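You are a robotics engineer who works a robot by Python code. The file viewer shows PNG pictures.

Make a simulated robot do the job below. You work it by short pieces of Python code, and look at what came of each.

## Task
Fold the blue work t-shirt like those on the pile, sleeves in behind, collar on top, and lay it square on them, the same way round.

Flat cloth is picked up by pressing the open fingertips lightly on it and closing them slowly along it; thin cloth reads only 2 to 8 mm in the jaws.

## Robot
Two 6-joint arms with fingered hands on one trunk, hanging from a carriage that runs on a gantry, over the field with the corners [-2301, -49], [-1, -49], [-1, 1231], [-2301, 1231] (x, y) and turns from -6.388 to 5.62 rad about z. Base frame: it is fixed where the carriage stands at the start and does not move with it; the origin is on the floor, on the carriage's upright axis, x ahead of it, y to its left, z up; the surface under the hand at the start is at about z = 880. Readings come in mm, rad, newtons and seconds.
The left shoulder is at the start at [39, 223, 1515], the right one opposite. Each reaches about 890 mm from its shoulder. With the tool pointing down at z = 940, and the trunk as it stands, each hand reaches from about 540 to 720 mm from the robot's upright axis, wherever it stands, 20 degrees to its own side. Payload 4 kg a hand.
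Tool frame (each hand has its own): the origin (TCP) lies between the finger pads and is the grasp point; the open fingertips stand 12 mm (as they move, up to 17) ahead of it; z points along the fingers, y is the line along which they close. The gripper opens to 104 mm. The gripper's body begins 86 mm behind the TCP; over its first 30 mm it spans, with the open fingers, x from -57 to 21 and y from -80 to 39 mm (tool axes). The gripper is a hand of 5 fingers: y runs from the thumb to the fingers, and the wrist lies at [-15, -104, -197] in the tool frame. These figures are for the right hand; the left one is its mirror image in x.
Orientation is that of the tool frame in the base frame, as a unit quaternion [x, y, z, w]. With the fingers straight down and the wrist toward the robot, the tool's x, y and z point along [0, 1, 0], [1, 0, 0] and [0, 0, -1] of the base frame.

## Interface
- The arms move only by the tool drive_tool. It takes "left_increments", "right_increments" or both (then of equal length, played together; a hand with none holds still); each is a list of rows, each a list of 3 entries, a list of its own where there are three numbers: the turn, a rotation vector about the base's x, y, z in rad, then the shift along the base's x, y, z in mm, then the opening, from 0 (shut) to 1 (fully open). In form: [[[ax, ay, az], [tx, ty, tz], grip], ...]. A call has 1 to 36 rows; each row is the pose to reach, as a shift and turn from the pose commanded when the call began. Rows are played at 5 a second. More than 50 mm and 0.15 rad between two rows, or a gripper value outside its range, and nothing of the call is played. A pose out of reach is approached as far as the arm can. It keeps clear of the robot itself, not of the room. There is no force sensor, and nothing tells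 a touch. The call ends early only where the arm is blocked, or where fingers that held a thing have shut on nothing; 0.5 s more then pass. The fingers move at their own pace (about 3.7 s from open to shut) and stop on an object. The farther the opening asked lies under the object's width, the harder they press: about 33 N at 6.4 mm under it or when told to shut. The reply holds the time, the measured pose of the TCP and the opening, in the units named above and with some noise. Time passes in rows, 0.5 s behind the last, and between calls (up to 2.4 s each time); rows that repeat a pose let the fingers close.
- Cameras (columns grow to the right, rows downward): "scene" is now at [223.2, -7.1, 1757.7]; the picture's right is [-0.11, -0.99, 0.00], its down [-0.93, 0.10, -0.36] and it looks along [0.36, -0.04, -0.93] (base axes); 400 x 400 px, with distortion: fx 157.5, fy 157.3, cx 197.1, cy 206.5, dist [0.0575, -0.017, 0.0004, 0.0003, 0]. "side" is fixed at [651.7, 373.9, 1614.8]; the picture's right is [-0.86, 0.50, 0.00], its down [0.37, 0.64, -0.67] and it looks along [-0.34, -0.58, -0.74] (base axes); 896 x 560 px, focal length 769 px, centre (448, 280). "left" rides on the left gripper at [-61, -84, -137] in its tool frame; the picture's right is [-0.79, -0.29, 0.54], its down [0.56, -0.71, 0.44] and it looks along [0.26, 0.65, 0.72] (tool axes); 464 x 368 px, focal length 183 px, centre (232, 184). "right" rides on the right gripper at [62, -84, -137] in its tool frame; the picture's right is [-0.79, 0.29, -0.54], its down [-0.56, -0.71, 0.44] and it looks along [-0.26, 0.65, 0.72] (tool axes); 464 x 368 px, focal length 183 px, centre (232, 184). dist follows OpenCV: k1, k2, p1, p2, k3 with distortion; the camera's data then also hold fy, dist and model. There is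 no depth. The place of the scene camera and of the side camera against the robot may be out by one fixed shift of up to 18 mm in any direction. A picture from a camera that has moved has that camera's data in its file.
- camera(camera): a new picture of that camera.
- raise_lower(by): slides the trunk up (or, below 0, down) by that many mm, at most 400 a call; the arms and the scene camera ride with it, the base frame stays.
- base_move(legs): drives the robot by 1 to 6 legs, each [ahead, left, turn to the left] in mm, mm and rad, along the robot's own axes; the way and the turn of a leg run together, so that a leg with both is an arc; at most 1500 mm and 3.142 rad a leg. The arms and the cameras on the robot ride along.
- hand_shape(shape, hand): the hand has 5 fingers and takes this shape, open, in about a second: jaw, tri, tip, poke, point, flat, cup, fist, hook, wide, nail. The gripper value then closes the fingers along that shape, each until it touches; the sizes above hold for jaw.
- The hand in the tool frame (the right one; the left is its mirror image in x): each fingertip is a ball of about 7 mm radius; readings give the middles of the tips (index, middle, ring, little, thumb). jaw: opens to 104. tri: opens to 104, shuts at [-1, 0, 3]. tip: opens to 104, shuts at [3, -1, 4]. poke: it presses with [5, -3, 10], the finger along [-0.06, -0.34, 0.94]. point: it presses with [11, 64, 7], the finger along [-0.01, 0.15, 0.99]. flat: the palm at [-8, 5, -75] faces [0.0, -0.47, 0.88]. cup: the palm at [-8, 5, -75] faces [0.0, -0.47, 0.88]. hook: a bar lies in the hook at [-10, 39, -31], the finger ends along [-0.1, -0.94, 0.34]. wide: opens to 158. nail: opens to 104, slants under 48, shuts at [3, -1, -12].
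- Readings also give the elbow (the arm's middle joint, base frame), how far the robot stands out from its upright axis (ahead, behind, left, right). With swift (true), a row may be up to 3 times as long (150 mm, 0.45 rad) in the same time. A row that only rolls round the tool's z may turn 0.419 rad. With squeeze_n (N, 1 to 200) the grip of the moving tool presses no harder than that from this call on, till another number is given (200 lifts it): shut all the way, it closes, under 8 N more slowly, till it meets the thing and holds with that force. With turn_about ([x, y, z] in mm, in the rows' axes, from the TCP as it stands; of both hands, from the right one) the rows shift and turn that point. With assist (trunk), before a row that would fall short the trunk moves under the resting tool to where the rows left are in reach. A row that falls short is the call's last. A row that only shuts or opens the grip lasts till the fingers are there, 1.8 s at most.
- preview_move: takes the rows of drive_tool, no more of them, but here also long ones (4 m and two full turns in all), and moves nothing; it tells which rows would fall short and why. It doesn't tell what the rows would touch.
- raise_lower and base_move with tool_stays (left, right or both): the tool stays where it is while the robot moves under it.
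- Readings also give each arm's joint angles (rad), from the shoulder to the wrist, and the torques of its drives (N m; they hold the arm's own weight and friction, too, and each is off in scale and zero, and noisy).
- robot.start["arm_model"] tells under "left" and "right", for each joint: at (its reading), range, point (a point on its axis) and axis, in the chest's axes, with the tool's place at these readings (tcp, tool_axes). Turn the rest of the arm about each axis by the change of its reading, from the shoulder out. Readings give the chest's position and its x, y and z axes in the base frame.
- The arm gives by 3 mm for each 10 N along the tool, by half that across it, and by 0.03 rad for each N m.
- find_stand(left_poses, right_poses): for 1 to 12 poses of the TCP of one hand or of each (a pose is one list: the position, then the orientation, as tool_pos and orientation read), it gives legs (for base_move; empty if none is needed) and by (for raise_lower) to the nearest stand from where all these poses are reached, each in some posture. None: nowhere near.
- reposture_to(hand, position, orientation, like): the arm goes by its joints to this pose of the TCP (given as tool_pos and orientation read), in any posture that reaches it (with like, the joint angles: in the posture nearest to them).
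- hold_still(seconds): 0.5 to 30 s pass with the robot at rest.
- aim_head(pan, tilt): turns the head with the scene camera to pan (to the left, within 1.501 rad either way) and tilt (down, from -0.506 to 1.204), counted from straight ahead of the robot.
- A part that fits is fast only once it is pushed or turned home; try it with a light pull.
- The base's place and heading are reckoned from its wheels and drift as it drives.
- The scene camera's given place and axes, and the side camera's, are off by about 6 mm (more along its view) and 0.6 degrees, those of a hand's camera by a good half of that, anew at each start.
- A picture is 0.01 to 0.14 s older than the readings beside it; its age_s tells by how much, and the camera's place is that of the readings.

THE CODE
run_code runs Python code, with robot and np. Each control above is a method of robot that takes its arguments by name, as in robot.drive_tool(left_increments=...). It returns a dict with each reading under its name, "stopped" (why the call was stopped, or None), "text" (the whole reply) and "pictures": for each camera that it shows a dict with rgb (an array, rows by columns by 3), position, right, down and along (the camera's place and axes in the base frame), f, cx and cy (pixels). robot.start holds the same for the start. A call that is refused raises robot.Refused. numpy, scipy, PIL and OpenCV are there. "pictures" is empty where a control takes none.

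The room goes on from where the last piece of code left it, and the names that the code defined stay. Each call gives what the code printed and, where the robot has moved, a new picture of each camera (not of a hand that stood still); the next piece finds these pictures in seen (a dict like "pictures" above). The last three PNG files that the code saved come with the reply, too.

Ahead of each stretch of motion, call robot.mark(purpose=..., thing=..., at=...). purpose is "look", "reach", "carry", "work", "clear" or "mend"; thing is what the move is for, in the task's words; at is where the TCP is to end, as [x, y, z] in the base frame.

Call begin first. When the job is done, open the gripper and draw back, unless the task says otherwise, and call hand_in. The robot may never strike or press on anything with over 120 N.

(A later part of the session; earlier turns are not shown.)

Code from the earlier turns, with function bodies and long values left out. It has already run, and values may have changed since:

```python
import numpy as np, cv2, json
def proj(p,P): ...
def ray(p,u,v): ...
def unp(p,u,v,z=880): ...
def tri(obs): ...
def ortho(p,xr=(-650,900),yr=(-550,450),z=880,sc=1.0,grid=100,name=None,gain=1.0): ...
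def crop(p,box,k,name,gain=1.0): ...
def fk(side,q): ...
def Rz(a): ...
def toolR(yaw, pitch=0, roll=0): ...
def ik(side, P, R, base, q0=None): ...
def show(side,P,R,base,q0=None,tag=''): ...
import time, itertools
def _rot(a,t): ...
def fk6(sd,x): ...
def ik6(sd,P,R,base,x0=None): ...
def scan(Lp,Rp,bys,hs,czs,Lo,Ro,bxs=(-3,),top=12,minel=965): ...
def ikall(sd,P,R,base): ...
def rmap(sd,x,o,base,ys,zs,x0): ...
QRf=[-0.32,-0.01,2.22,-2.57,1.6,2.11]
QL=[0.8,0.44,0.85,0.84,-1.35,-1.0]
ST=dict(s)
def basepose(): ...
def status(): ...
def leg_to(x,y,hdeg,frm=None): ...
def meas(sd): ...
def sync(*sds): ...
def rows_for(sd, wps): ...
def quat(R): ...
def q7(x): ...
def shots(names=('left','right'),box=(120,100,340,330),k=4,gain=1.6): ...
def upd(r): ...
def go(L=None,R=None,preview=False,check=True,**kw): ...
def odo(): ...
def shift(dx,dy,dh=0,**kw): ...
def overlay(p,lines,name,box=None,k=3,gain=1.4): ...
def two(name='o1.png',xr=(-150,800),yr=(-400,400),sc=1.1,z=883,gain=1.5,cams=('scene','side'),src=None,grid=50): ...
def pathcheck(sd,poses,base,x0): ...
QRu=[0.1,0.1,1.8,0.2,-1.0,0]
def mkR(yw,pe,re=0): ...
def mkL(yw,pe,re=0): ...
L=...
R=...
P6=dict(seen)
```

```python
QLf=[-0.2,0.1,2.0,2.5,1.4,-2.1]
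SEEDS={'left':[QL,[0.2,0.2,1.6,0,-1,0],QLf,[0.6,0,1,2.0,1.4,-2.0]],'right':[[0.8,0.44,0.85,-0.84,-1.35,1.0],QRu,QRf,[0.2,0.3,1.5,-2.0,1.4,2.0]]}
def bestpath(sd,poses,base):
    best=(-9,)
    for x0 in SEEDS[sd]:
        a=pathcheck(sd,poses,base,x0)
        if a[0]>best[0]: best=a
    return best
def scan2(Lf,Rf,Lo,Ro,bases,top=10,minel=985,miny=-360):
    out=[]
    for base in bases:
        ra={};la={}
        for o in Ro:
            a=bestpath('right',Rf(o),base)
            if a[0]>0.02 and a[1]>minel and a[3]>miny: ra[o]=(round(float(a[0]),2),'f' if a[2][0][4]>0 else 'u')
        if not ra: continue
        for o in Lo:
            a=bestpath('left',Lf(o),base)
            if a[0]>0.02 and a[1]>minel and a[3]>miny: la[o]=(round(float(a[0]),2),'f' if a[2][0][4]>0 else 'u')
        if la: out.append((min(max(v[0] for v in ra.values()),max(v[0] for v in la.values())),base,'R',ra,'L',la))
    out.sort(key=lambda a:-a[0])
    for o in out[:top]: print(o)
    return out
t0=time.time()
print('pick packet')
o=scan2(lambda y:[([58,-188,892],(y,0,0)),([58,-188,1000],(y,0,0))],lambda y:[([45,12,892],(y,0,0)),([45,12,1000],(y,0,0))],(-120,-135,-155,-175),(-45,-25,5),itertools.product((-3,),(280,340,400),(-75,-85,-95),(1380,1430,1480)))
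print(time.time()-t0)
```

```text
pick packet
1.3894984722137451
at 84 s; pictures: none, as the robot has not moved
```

```python
for base in [(-3,340,-85,1430),(-3,280,-85,1450),(-3,400,-90,1400),(-3,300,-95,1480)]:
    print(base)
    for y in (-45,-20,5,30):
        print('  R',y,[(x.round(2).tolist()) for x,m,W in ikall('right',[45,12,892],toolR(y),base)])
    for y in (-120,-140,-160,-180):
        print('  L',y,[(x.round(2).tolist()) for x,m,W in ikall('left',[58,-188,892],toolR(y),base)])
def pose(P,o): return [float(v) for v in P]+quat(toolR(*o))
for yr,yl in ((5,-175),(-25,-155)):
    r=robot.find_stand(left_poses=[pose([58,-188,892],(yl,))],right_poses=[pose([45,12,892],(yr,))]);print(r['text'])
```

```text
(-3, 340, -85, 1430)
  R -45 []
  R -20 [[-0.25, -0.29, 1.76, -2.8, 1.29, 1.84]]
  R 5 [[-0.1, -0.25, 1.63, -2.74, 1.54, 1.53]]
  R 30 [[0.03, -0.26, 1.49, -2.8, 1.78, 1.2]]
  L -120 []
  L -140 [[0.32, -0.37, 1.27, 0.16, -1.2, -0.94], [0.33, -0.12, 1.14, -2.7, 1.11, 2.07]]
  L -160 [[0.43, -0.31, 1.14, 0.32, -1.36, -1.24], [0.45, -0.1, 0.94, -2.58, 1.24, 1.72]]
  L -180 [[0.58, -0.28, 0.92, 0.41, -1.48, -1.53], [0.61, -0.09, 0.68, -2.56, 1.36, 1.39]]
(-3, 280, -85, 1450)
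  R -45 []
  R -20 [[-0.43, -0.33, 1.81, -2.8, 1.2, 1.74]]
  R 5 [[-0.28, -0.29, 1.72, -2.77, 1.48, 1.45]]
  R 30 [[-0.15, -0.3, 1.6, -2.86, 1.74, 1.14]]
  L -120 []
  L -140 [[0.14, -0.13, 1.33, -2.7, 1.12, 2.05]]
  L -160 [[0.24, -0.35, 1.36, 0.28, -1.4, -1.28], [0.25, -0.1, 1.18, -2.59, 1.28, 1.73]]
  L -180 [[0.36, -0.31, 1.2, 0.35, -1.56, -1.55], [0.38, -0.09, 0.99, -2.58, 1.43, 1.42]]
(-3, 400, -90, 1400)
  R -45 []
  R -20 [[-0.04, -0.34, 1.64, -2.86, 1.4, 1.85]]
  R 5 [[0.11, -0.3, 1.48, -2.79, 1.62, 1.53]]
  R 30 [[0.25, -0.3, 1.29, -2.84, 1.82, 1.2]]
  L -120 [[0.38, -0.34, 1.25, -0.03, -1.07, -0.48]]
  L -140 [[0.47, -0.27, 1.19, 0.23, -1.21, -0.84], [0.48, -0.03, 1.03, -2.64, 1.11, 2.14]]
  L -160 [[0.59, -0.21, 1.03, 0.41, -1.35, -1.16], [0.61, -0.01, 0.79, -2.51, 1.22, 1.76]]
  L -180 [[0.76, -0.18, 0.74, 0.51, -1.44, -1.5], [0.81, -0.01, 0.42, -2.48, 1.29, 1.37]]
(-3, 300, -95, 1480)
  R -45 []
  R -20 [[-0.31, -0.4, 1.59, -2.86, 1.18, 1.59]]
  R 5 []
  R 30 []
  L -120 [[0.05, -0.3, 1.47, -0.0, -0.93, -0.51], [0.05, -0.01, 1.39, -2.81, 0.87, 2.56]]
  L -140 [[0.11, -0.22, 1.45, 0.26, -1.11, -0.87], [0.12, 0.04, 1.27, -2.56, 0.98, 2.13]]
  L -160 [[0.21, -0.16, 1.36, 0.43, -1.29, -1.18], [0.23, 0.06, 1.11, -2.43, 1.14, 1.76]]
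  L -180 [[0.33, -0.13, 1.21, 0.52, -1.46, -1.48], [0.35, 0.06, 0.93, -2.41, 1.32, 1.43]]
legs: None
by: None
legs: None
by: None
at 84 s; pictures: scene, side
```

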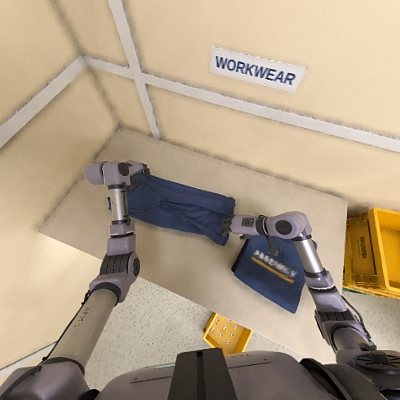

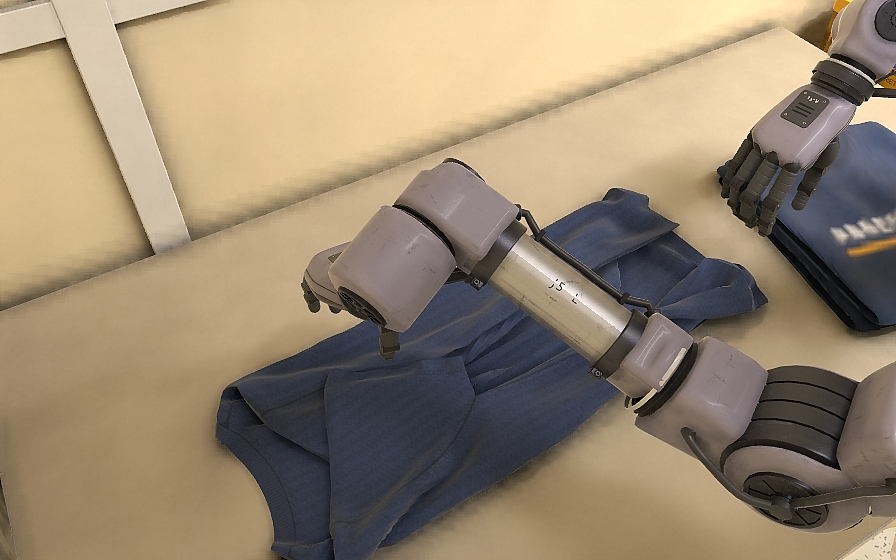

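```python
def mend(y): return [([42,2,905],(y,22,0)),([36,90,900],(y,22,0)),([36,90,890],(y,2,0)),([40,45,945],(y,0,0)),([46,-8,915],(y,-12,0)),([50,-62,915],(y,0,0))]
out=[]
for base in itertools.product(range(-400,-99,50),range(200,501,50),range(-100,-39,10),(1417,)):
    a=pathcheck('left',mend(-85),base,[0.2,0.2,1.6,0,-1,0])
    if a[0]>0.1 and a[1]>990: out.append((round(float(a[0]),2),base,round(np.hypot(base[0]+6,base[1]-375)+np.hypot(base[0],base[1]-60)),a[2]))
out.sort(key=lambda a:a[2]+3*abs(a[1][2]+60))
for o in out[:14]: print(o[:3])
print(np.array(out[0][3]))
```

```text
(0.13, (-300, 250, -70, 1417), 675)
(0.15, (-200, 400, -100, 1417), 590)
(0.12, (-300, 300, -80, 1417), 688)
(0.15, (-250, 350, -100, 1417), 628)
(0.2, (-250, 400, -90, 1417), 667)
(0.22, (-350, 200, -60, 1417), 763)
(0.22, (-200, 450, -100, 1417), 646)
(0.25, (-300, 350, -80, 1417), 712)
(0.22, (-250, 400, -100, 1417), 667)
(0.14, (-350, 250, -70, 1417), 764)
(0.13, (-300, 350, -90, 1417), 712)
(0.29, (-350, 300, -70, 1417), 776)
(0.32, (-300, 400, -80, 1417), 748)
(0.3, (-250, 450, -90, 1417), 719)
[[-0.57  0.07  2.11  0.43 -0.55 -0.44]
 [-0.83  0.2   2.18  0.52 -0.33 -0.44]
 [-0.67  0.11  2.22  0.24 -0.88 -0.25]
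 [-0.5   0.04  2.33  0.19 -1.2  -0.24]
 [-0.2  -0.08  2.07  0.04 -1.45 -0.29]
 [-0.18 -0.09  2.01  0.1  -1.21 -0.31]]
at 84 s; pictures: none, as the robot has not moved
```

```python
robot.mark(purpose='mend',thing='blue work t-shirt',at=[42,2,965])
b=odo();shift(-300-b[0],360-b[1],-80-b[2])
go([(9,[42,2,965],toolR(-85,20),0.5)],None);status()
PP={k:robot.camera(camera=k)['pictures'][k] for k in ('left','side','scene')}
two('o1.png',xr=(-80,400),yr=(-270,170),sc=2,z=890,cams=('scene','side'),src=PP,grid=50)
ortho(PP['left'],xr=(-80,250),yr=(-150,170),sc=3,grid=25,gain=1.5,z=890,name='o2.png');
```

```text
left cmd [ 42.   2. 965.] meas-cmd [0.  0.3 0.7] rot err [-0.003  0.003 -0.   ] open 52.6
left [42.0, 2.3, 965.7] open 52.6 q [-0.389  0.091  2.155  0.138 -0.766 -0.059] elbow [-61.0, 468.0, 1088.0] tq [ 1.66  0.1   9.76 -0.96  1.03  0.04]
right [-410.5, 1.5, 1010.7] open 56.9 q [-0.122  0.504  1.984 -2.     1.436  2.25 ] elbow [-677.0, 261.0, 1114.0] tq [ 8.51  7.22  5.2   1.73 -0.34 -0.02]
base [-300.0, 363.2, -1.392] chest [-299.7, 362.0, 1416.9] t 88.1
at 88 s; pictures: scene, right, left, side, o1.png, o2.png
```

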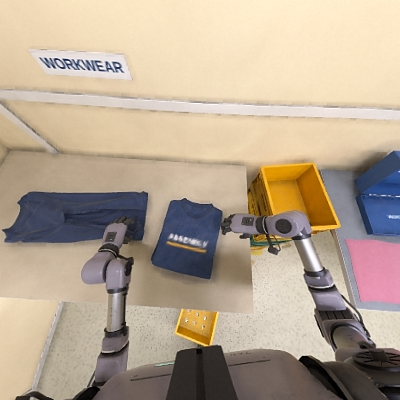

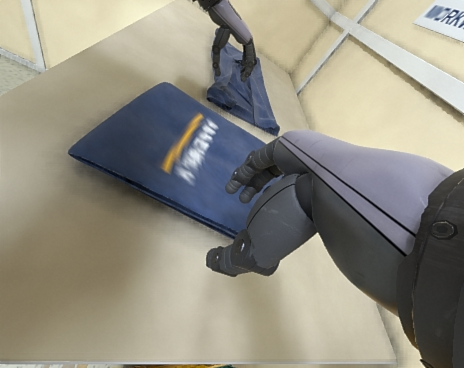

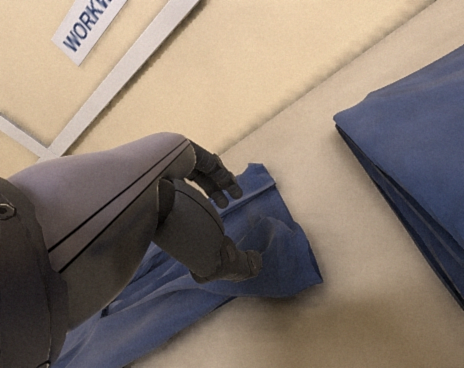

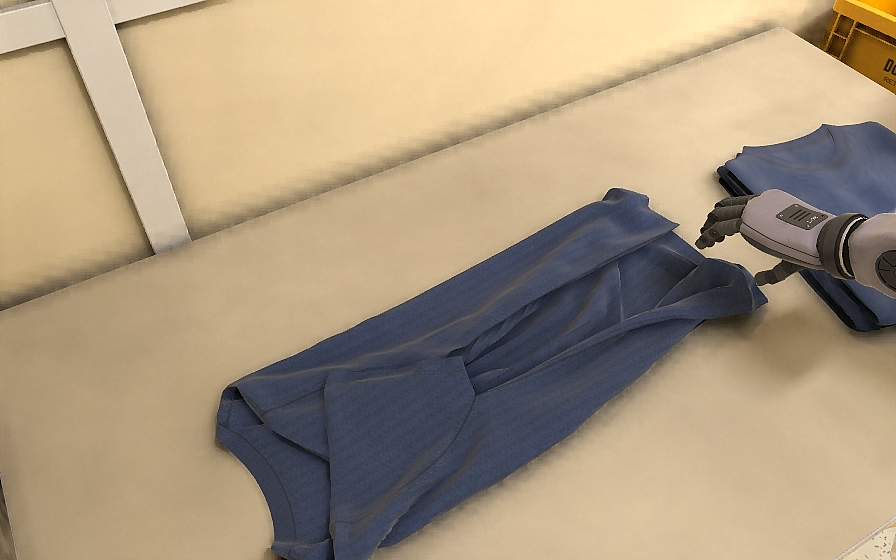

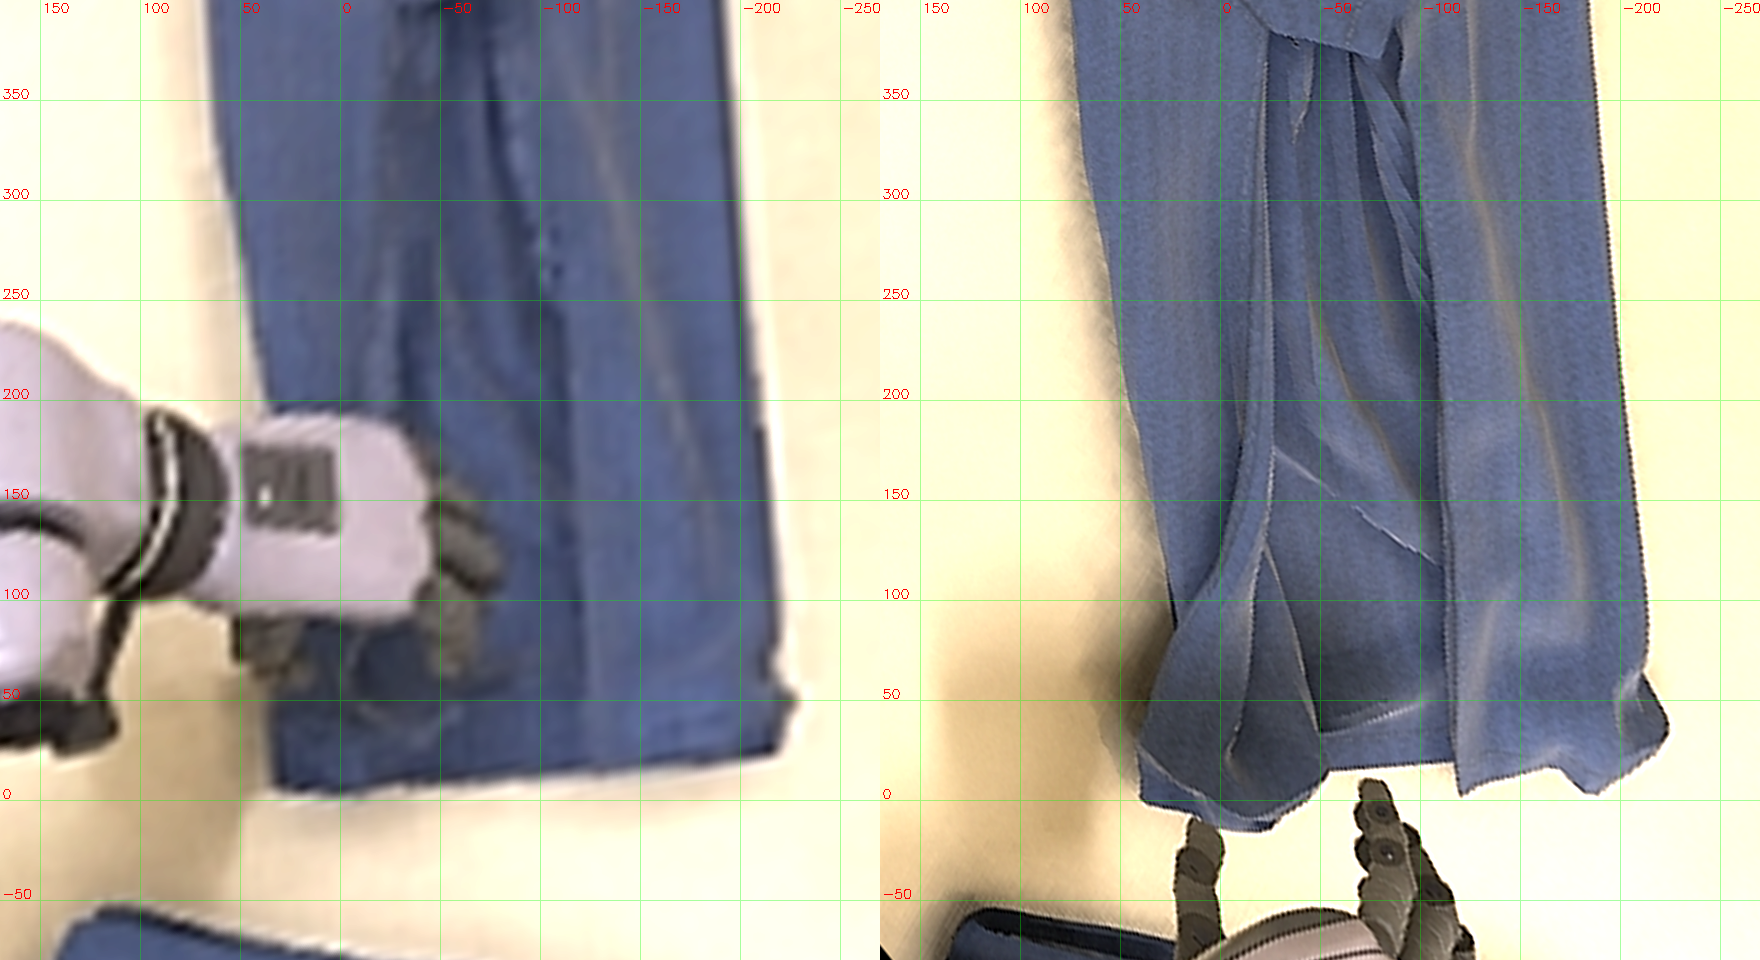

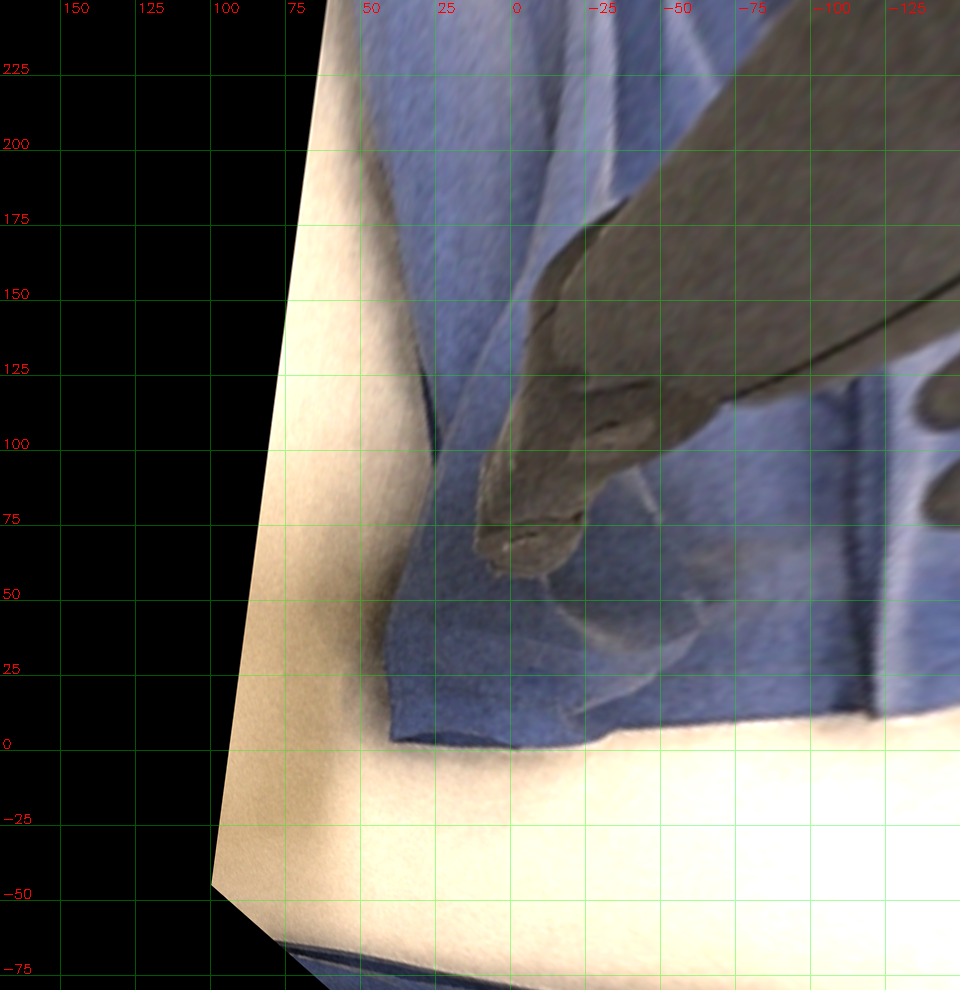

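```python
def tcp_for_thumb(xy,R,zlow,th=np.array([0,-33,2.5])):
    o=R@th;return [xy[0]-o[0],xy[1]-o[1],zlow+7-o[2]]
Ra=toolR(-85,27);Rb=toolR(-85,14)
robot.mark(purpose='mend',thing='blue work t-shirt',at=[31,88,897])
L=[(3,tcp_for_thumb((33,32),Ra,897),Ra,0.5),(6,tcp_for_thumb((33,32),Ra,879),None,0.5),(7,tcp_for_thumb((33,33),Ra,879),None,0.5),(13,tcp_for_thumb((29,90),Ra,879),None,0.5),(17,tcp_for_thumb((27,120),Rb,879),Rb,0.5)]
go(L,None);status()
PP={k:robot.camera(camera=k)['pictures'][k] for k in ('left','side','scene')}
two('o1.png',xr=(-80,400),yr=(-270,170),sc=2,z=886,cams=('left','side'),src=PP,grid=50)
```

```text
left cmd [ 29.7  88.7 896.4] meas-cmd [ 1.  -4.1  4.9] rot err [-0.009 -0.002 -0.   ] open 52.9
left [30.7, 84.6, 901.3] open 52.9 q [-0.597  0.089  2.115  0.133 -0.62  -0.077] elbow [-73.0, 533.0, 1116.0] tq [-6.01 -0.37  5.27 -0.68 -1.01 -0.13]
right [-410.2, 0.5, 1010.9] open 56.9 q [-0.124  0.504  1.986 -2.002  1.436  2.25 ] elbow [-677.0, 261.0, 1114.0] tq [ 8.69  7.67  5.11  1.93 -0.35 -0.06]
base [-300.1, 363.2, -1.392] chest [-299.6, 361.3, 1416.9] t 91.8
at 92 s; pictures: scene, left, side, o1.png
```

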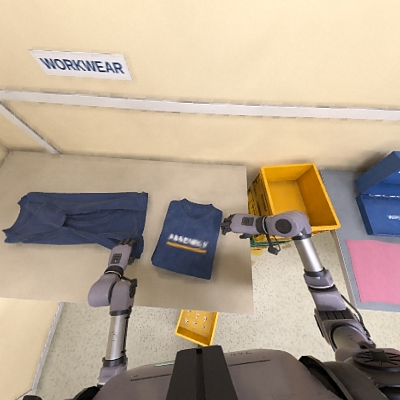

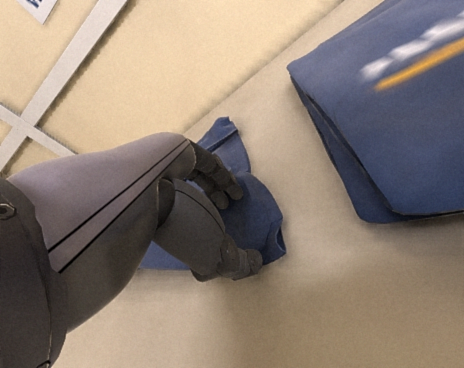

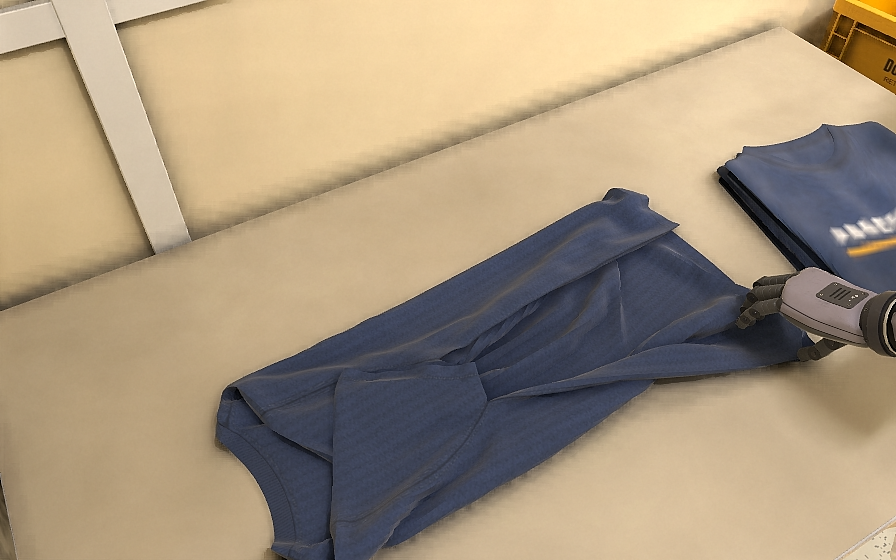

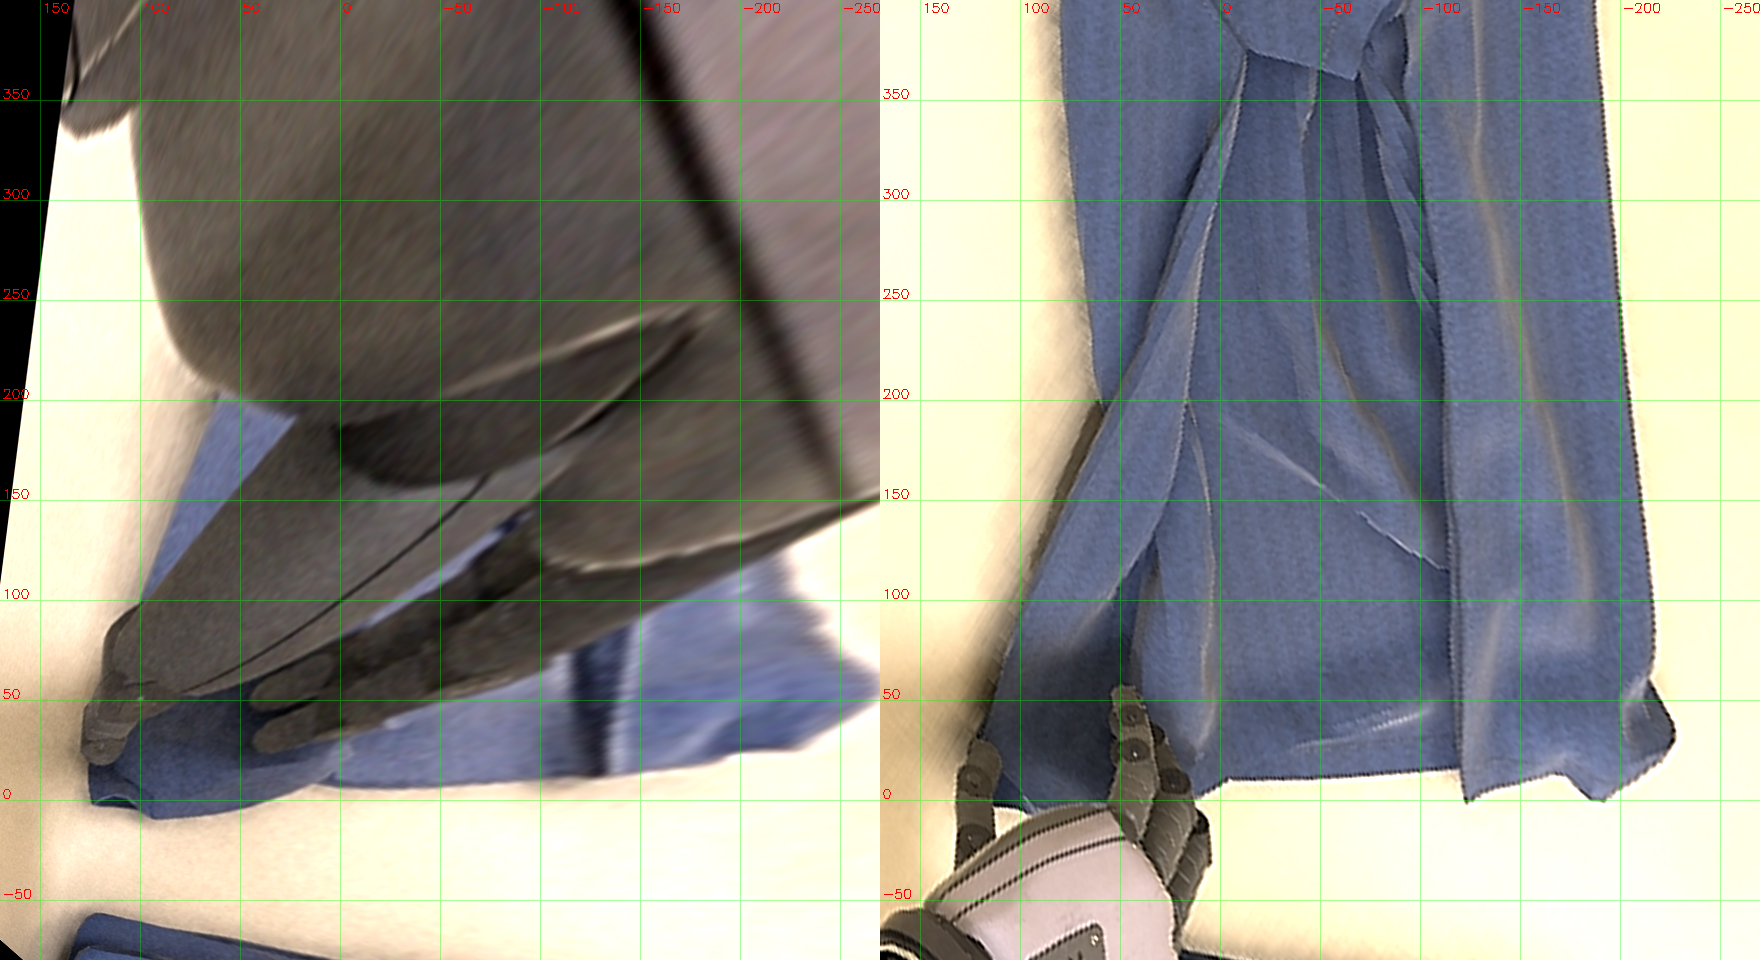

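```python
robot.mark(purpose='mend',thing='blue work t-shirt',at=[29,95,889])
go([(5,[29,95,889.5],toolR(-85,2.5),0.36),(6,[29,95,889],None,0.36),(13,[29,94,889],toolR(-85,6),0.0),(17,[29,94,889],None,0.0)],None);status();print(ST['left_fingertips'])
shots(names=('left',),box=(100,100,380,368),k=4)
```

```text
left cmd [ 29.  94. 889.] meas-cmd [0.1 0.7 2. ] rot err [-0.001  0.    -0.001] open 11.2
left [29.1, 94.7, 891.0] open 11.2 q [-0.548  0.084  2.122  0.117 -0.822 -0.068] elbow [-72.0, 518.0, 1108.0] tq [-1.6  -0.14  7.21 -0.64  0.39 -0.09]
right [-410.4, 1.9, 1010.6] open 56.9 q [-0.122  0.504  1.986 -2.002  1.436  2.25 ] elbow [-677.0, 261.0, 1114.0] tq [ 8.78  7.77  4.74  1.86 -0.33 -0.05]
base [-300.1, 363.2, -1.392] chest [-299.7, 362.3, 1416.9] t 95.6
[[-6.5, 14.6, 3.9], [10.8, 14.0, 3.1], [28.2, 10.4, 1.2], [45.1, 10.6, -11.9], [-1.0, 4.9, -3.6]]
at 96 s; pictures: scene, left, side, hands.png
```

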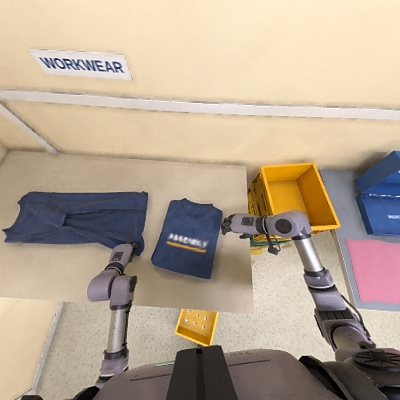

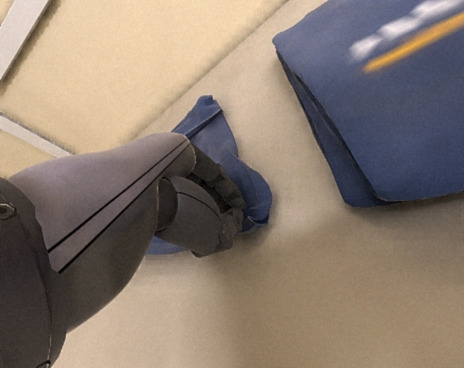

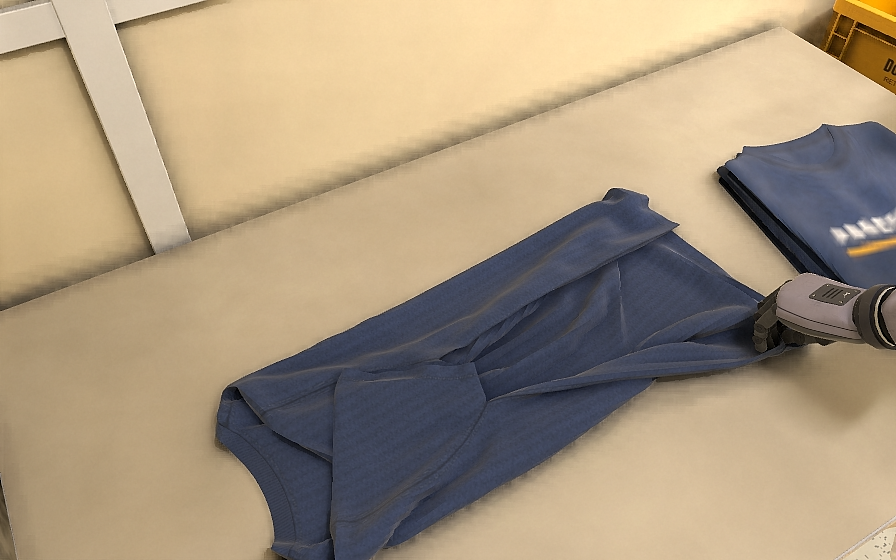

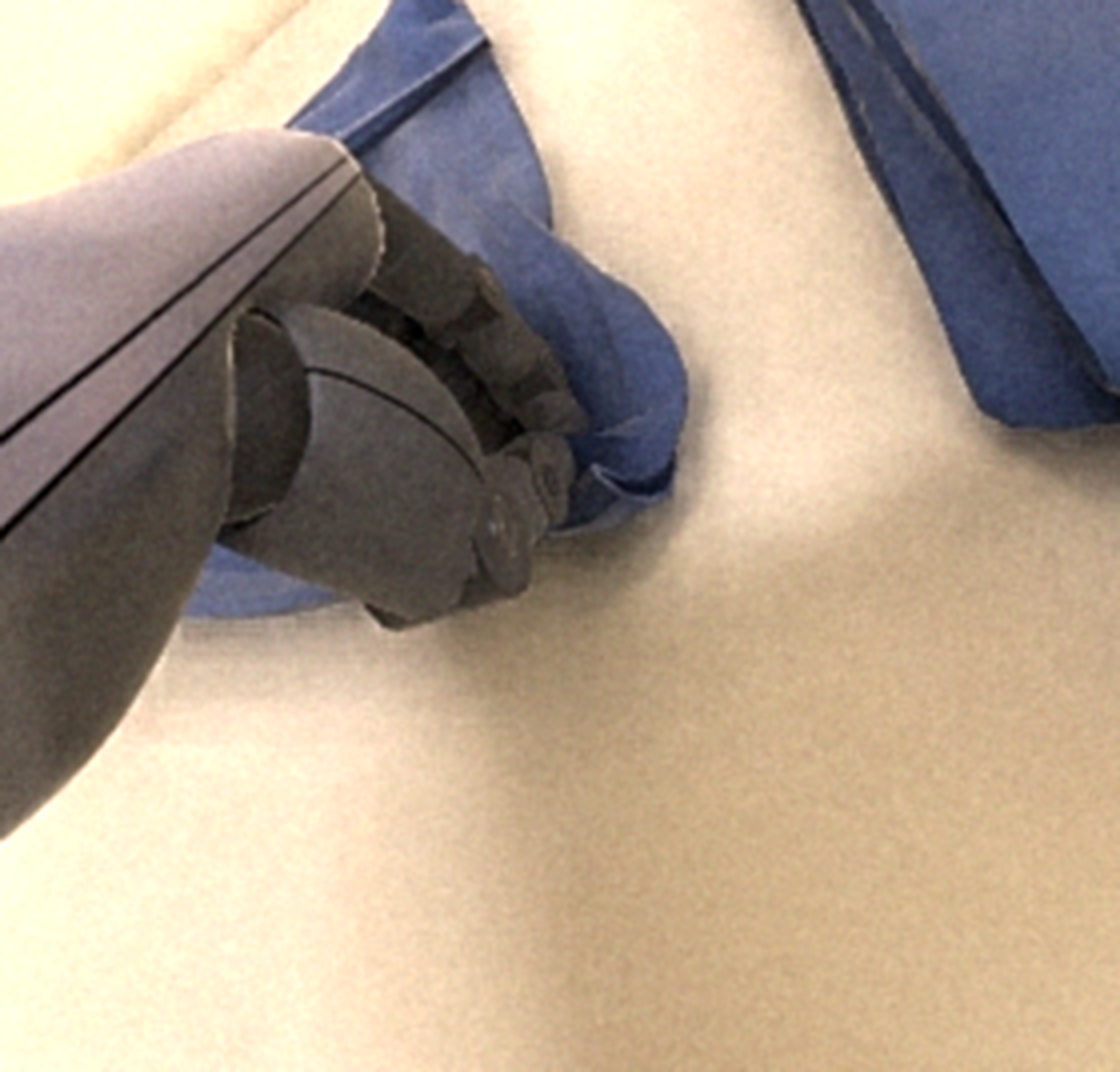

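```python
robot.mark(purpose='mend',thing='blue work t-shirt',at=[32,18,917])
go([(3,[29,88,918],toolR(-85,-2),0.0),(7,[30,52,932],toolR(-87,-16),0.0),(12,[32,18,917],toolR(-92,-30),0.0)],None);status()
PP={k:robot.camera(camera=k)['pictures'][k] for k in ('left','side','scene')}
two('o1.png',xr=(-80,400),yr=(-270,170),sc=2,z=888,cams=('left','side'),src=PP,grid=50)
crop(PP['left'],(130,60,380,330),4,'c1.png',1.7)
```

```text
left cmd [ 32.  18. 917.] meas-cmd [-0.5 -0.   0.7] rot err [-0.004  0.002  0.004] open 8.3
left [31.5, 18.0, 917.7] open 8.3 q [ 0.099 -0.023  1.78   0.005 -1.758 -0.206] elbow [-69.0, 298.0, 1078.0] tq [ 9.09 -1.63  8.82 -0.93  0.34 -0.07]
right [-410.7, 1.7, 1010.7] open 56.9 q [-0.122  0.504  1.986 -2.002  1.436  2.25 ] elbow [-677.0, 261.0, 1114.0] tq [ 9.02  8.07  5.03  1.89 -0.39 -0.08]
base [-300.0, 363.2, -1.392] chest [-299.9, 362.2, 1416.9] t 98.5
at 99 s; pictures: scene, left, side, o1.png, c1.png
```

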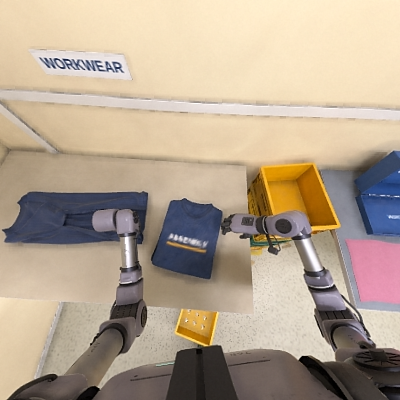

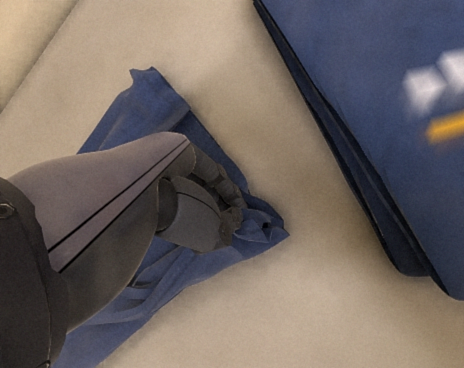

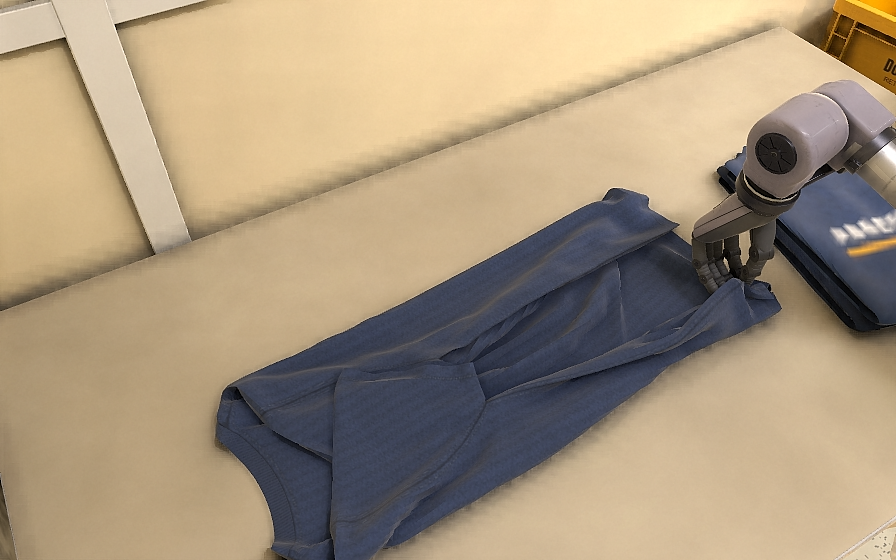

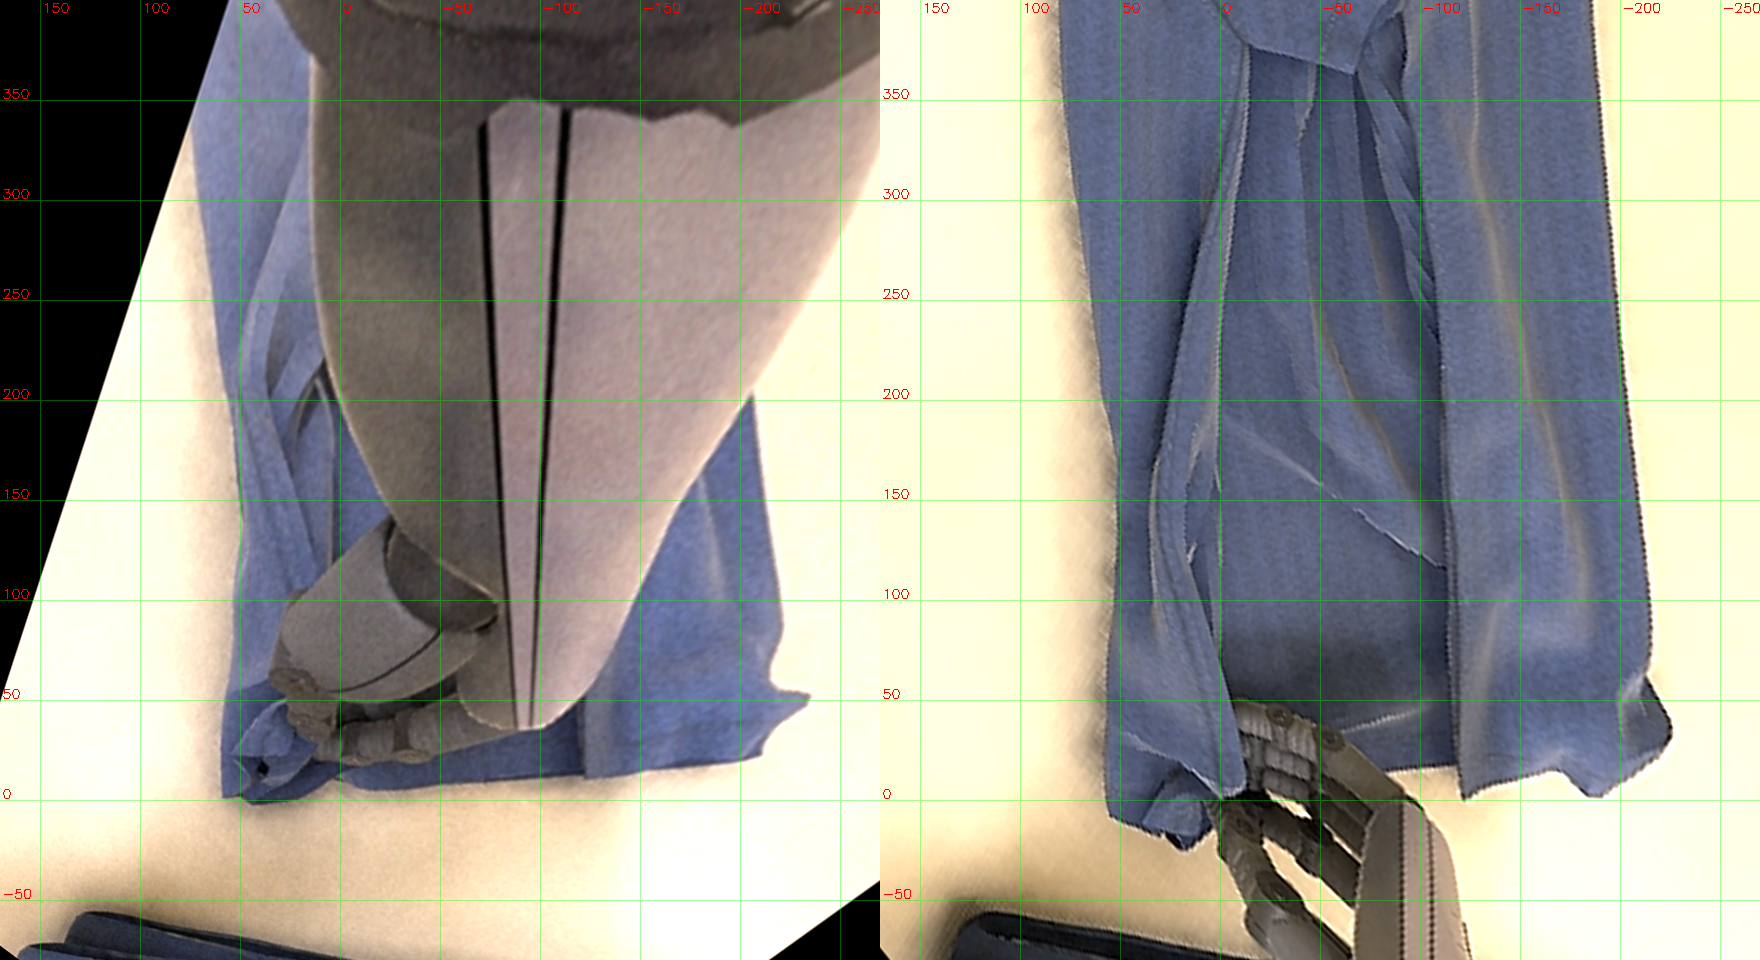

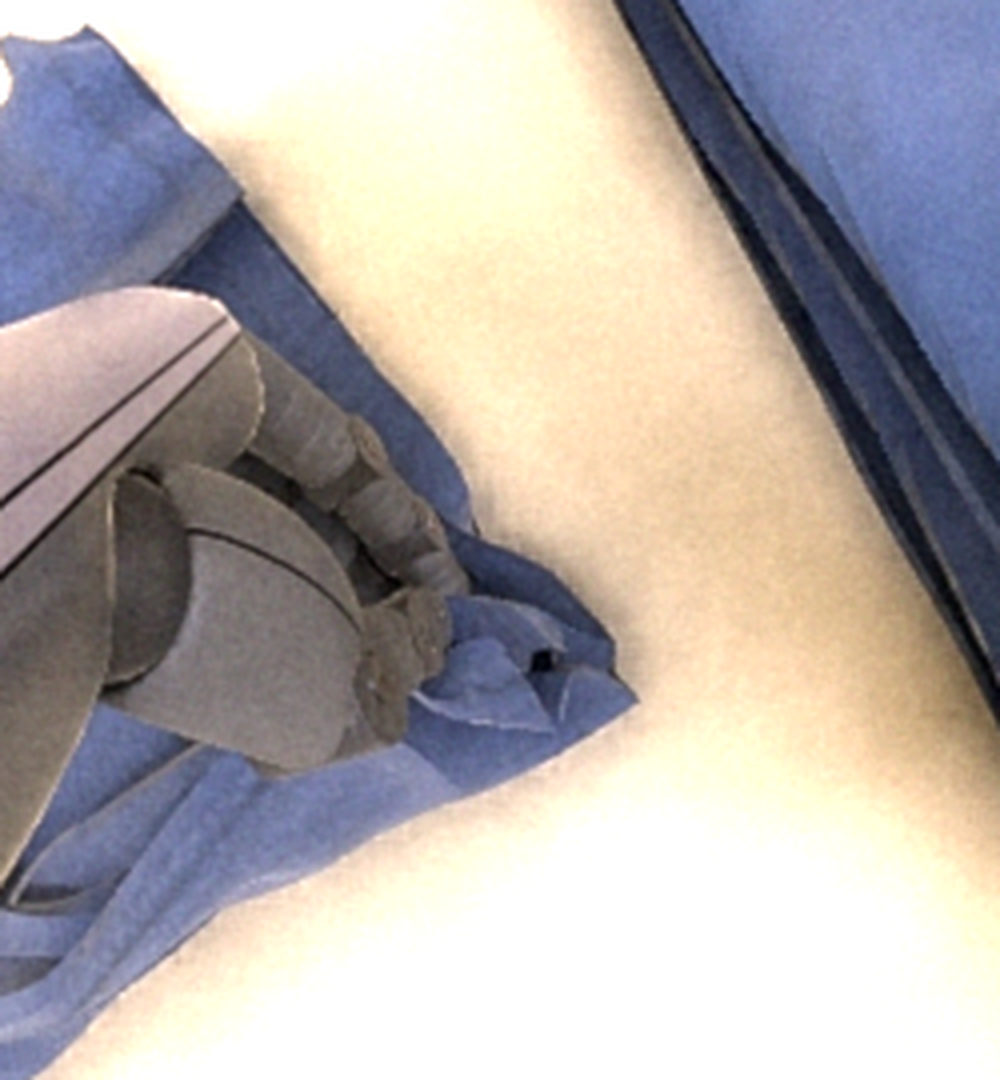

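```python
robot.mark(purpose='mend',thing='blue work t-shirt',at=[30,-60,985])
go([(5,[26,-16,914],toolR(-95,-28),0.0),(6,[26,-16,913],None,0.0),(12,[25,-34,912],toolR(-95,-16),0.35),(16,[25,-68,912],toolR(-95,-5),0.4),(19,[27,-70,950],toolR(-95,0),0.5),(22,[35,-55,990],toolR(-95,0),0.55)],None);status()
PP={k:robot.camera(camera=k)['pictures'][k] for k in ('left','side','scene')}
two('o1.png',xr=(-80,400),yr=(-270,170),sc=2,z=888,cams=('left','side'),src=PP,grid=50)
crop(PP['left'],(100,100,400,368),4,'c1.png',1.7)
```

```text
left cmd [ 35. -55. 990.] meas-cmd [-0.5  0.1 -0.1] rot err [ 0.004  0.002 -0.003] open 56.3
left [34.5, -54.9, 989.9] open 56.3 q [ 0.033  0.054  2.035  0.208 -1.442 -0.211] elbow [-48.0, 324.0, 1074.0] tq [ 9.17 -0.45  8.92 -0.75  0.74 -0.03]
right [-410.6, 1.7, 1010.7] open 56.9 q [-0.122  0.504  1.986 -2.     1.436  2.25 ] elbow [-677.0, 261.0, 1114.0] tq [ 8.21  7.67  5.02  1.85 -0.36 -0.06]
base [-300.1, 363.2, -1.392] chest [-299.8, 362.2, 1416.9] t 103.9
at 104 s; pictures: scene, left, side, o1.png, c1.png
```

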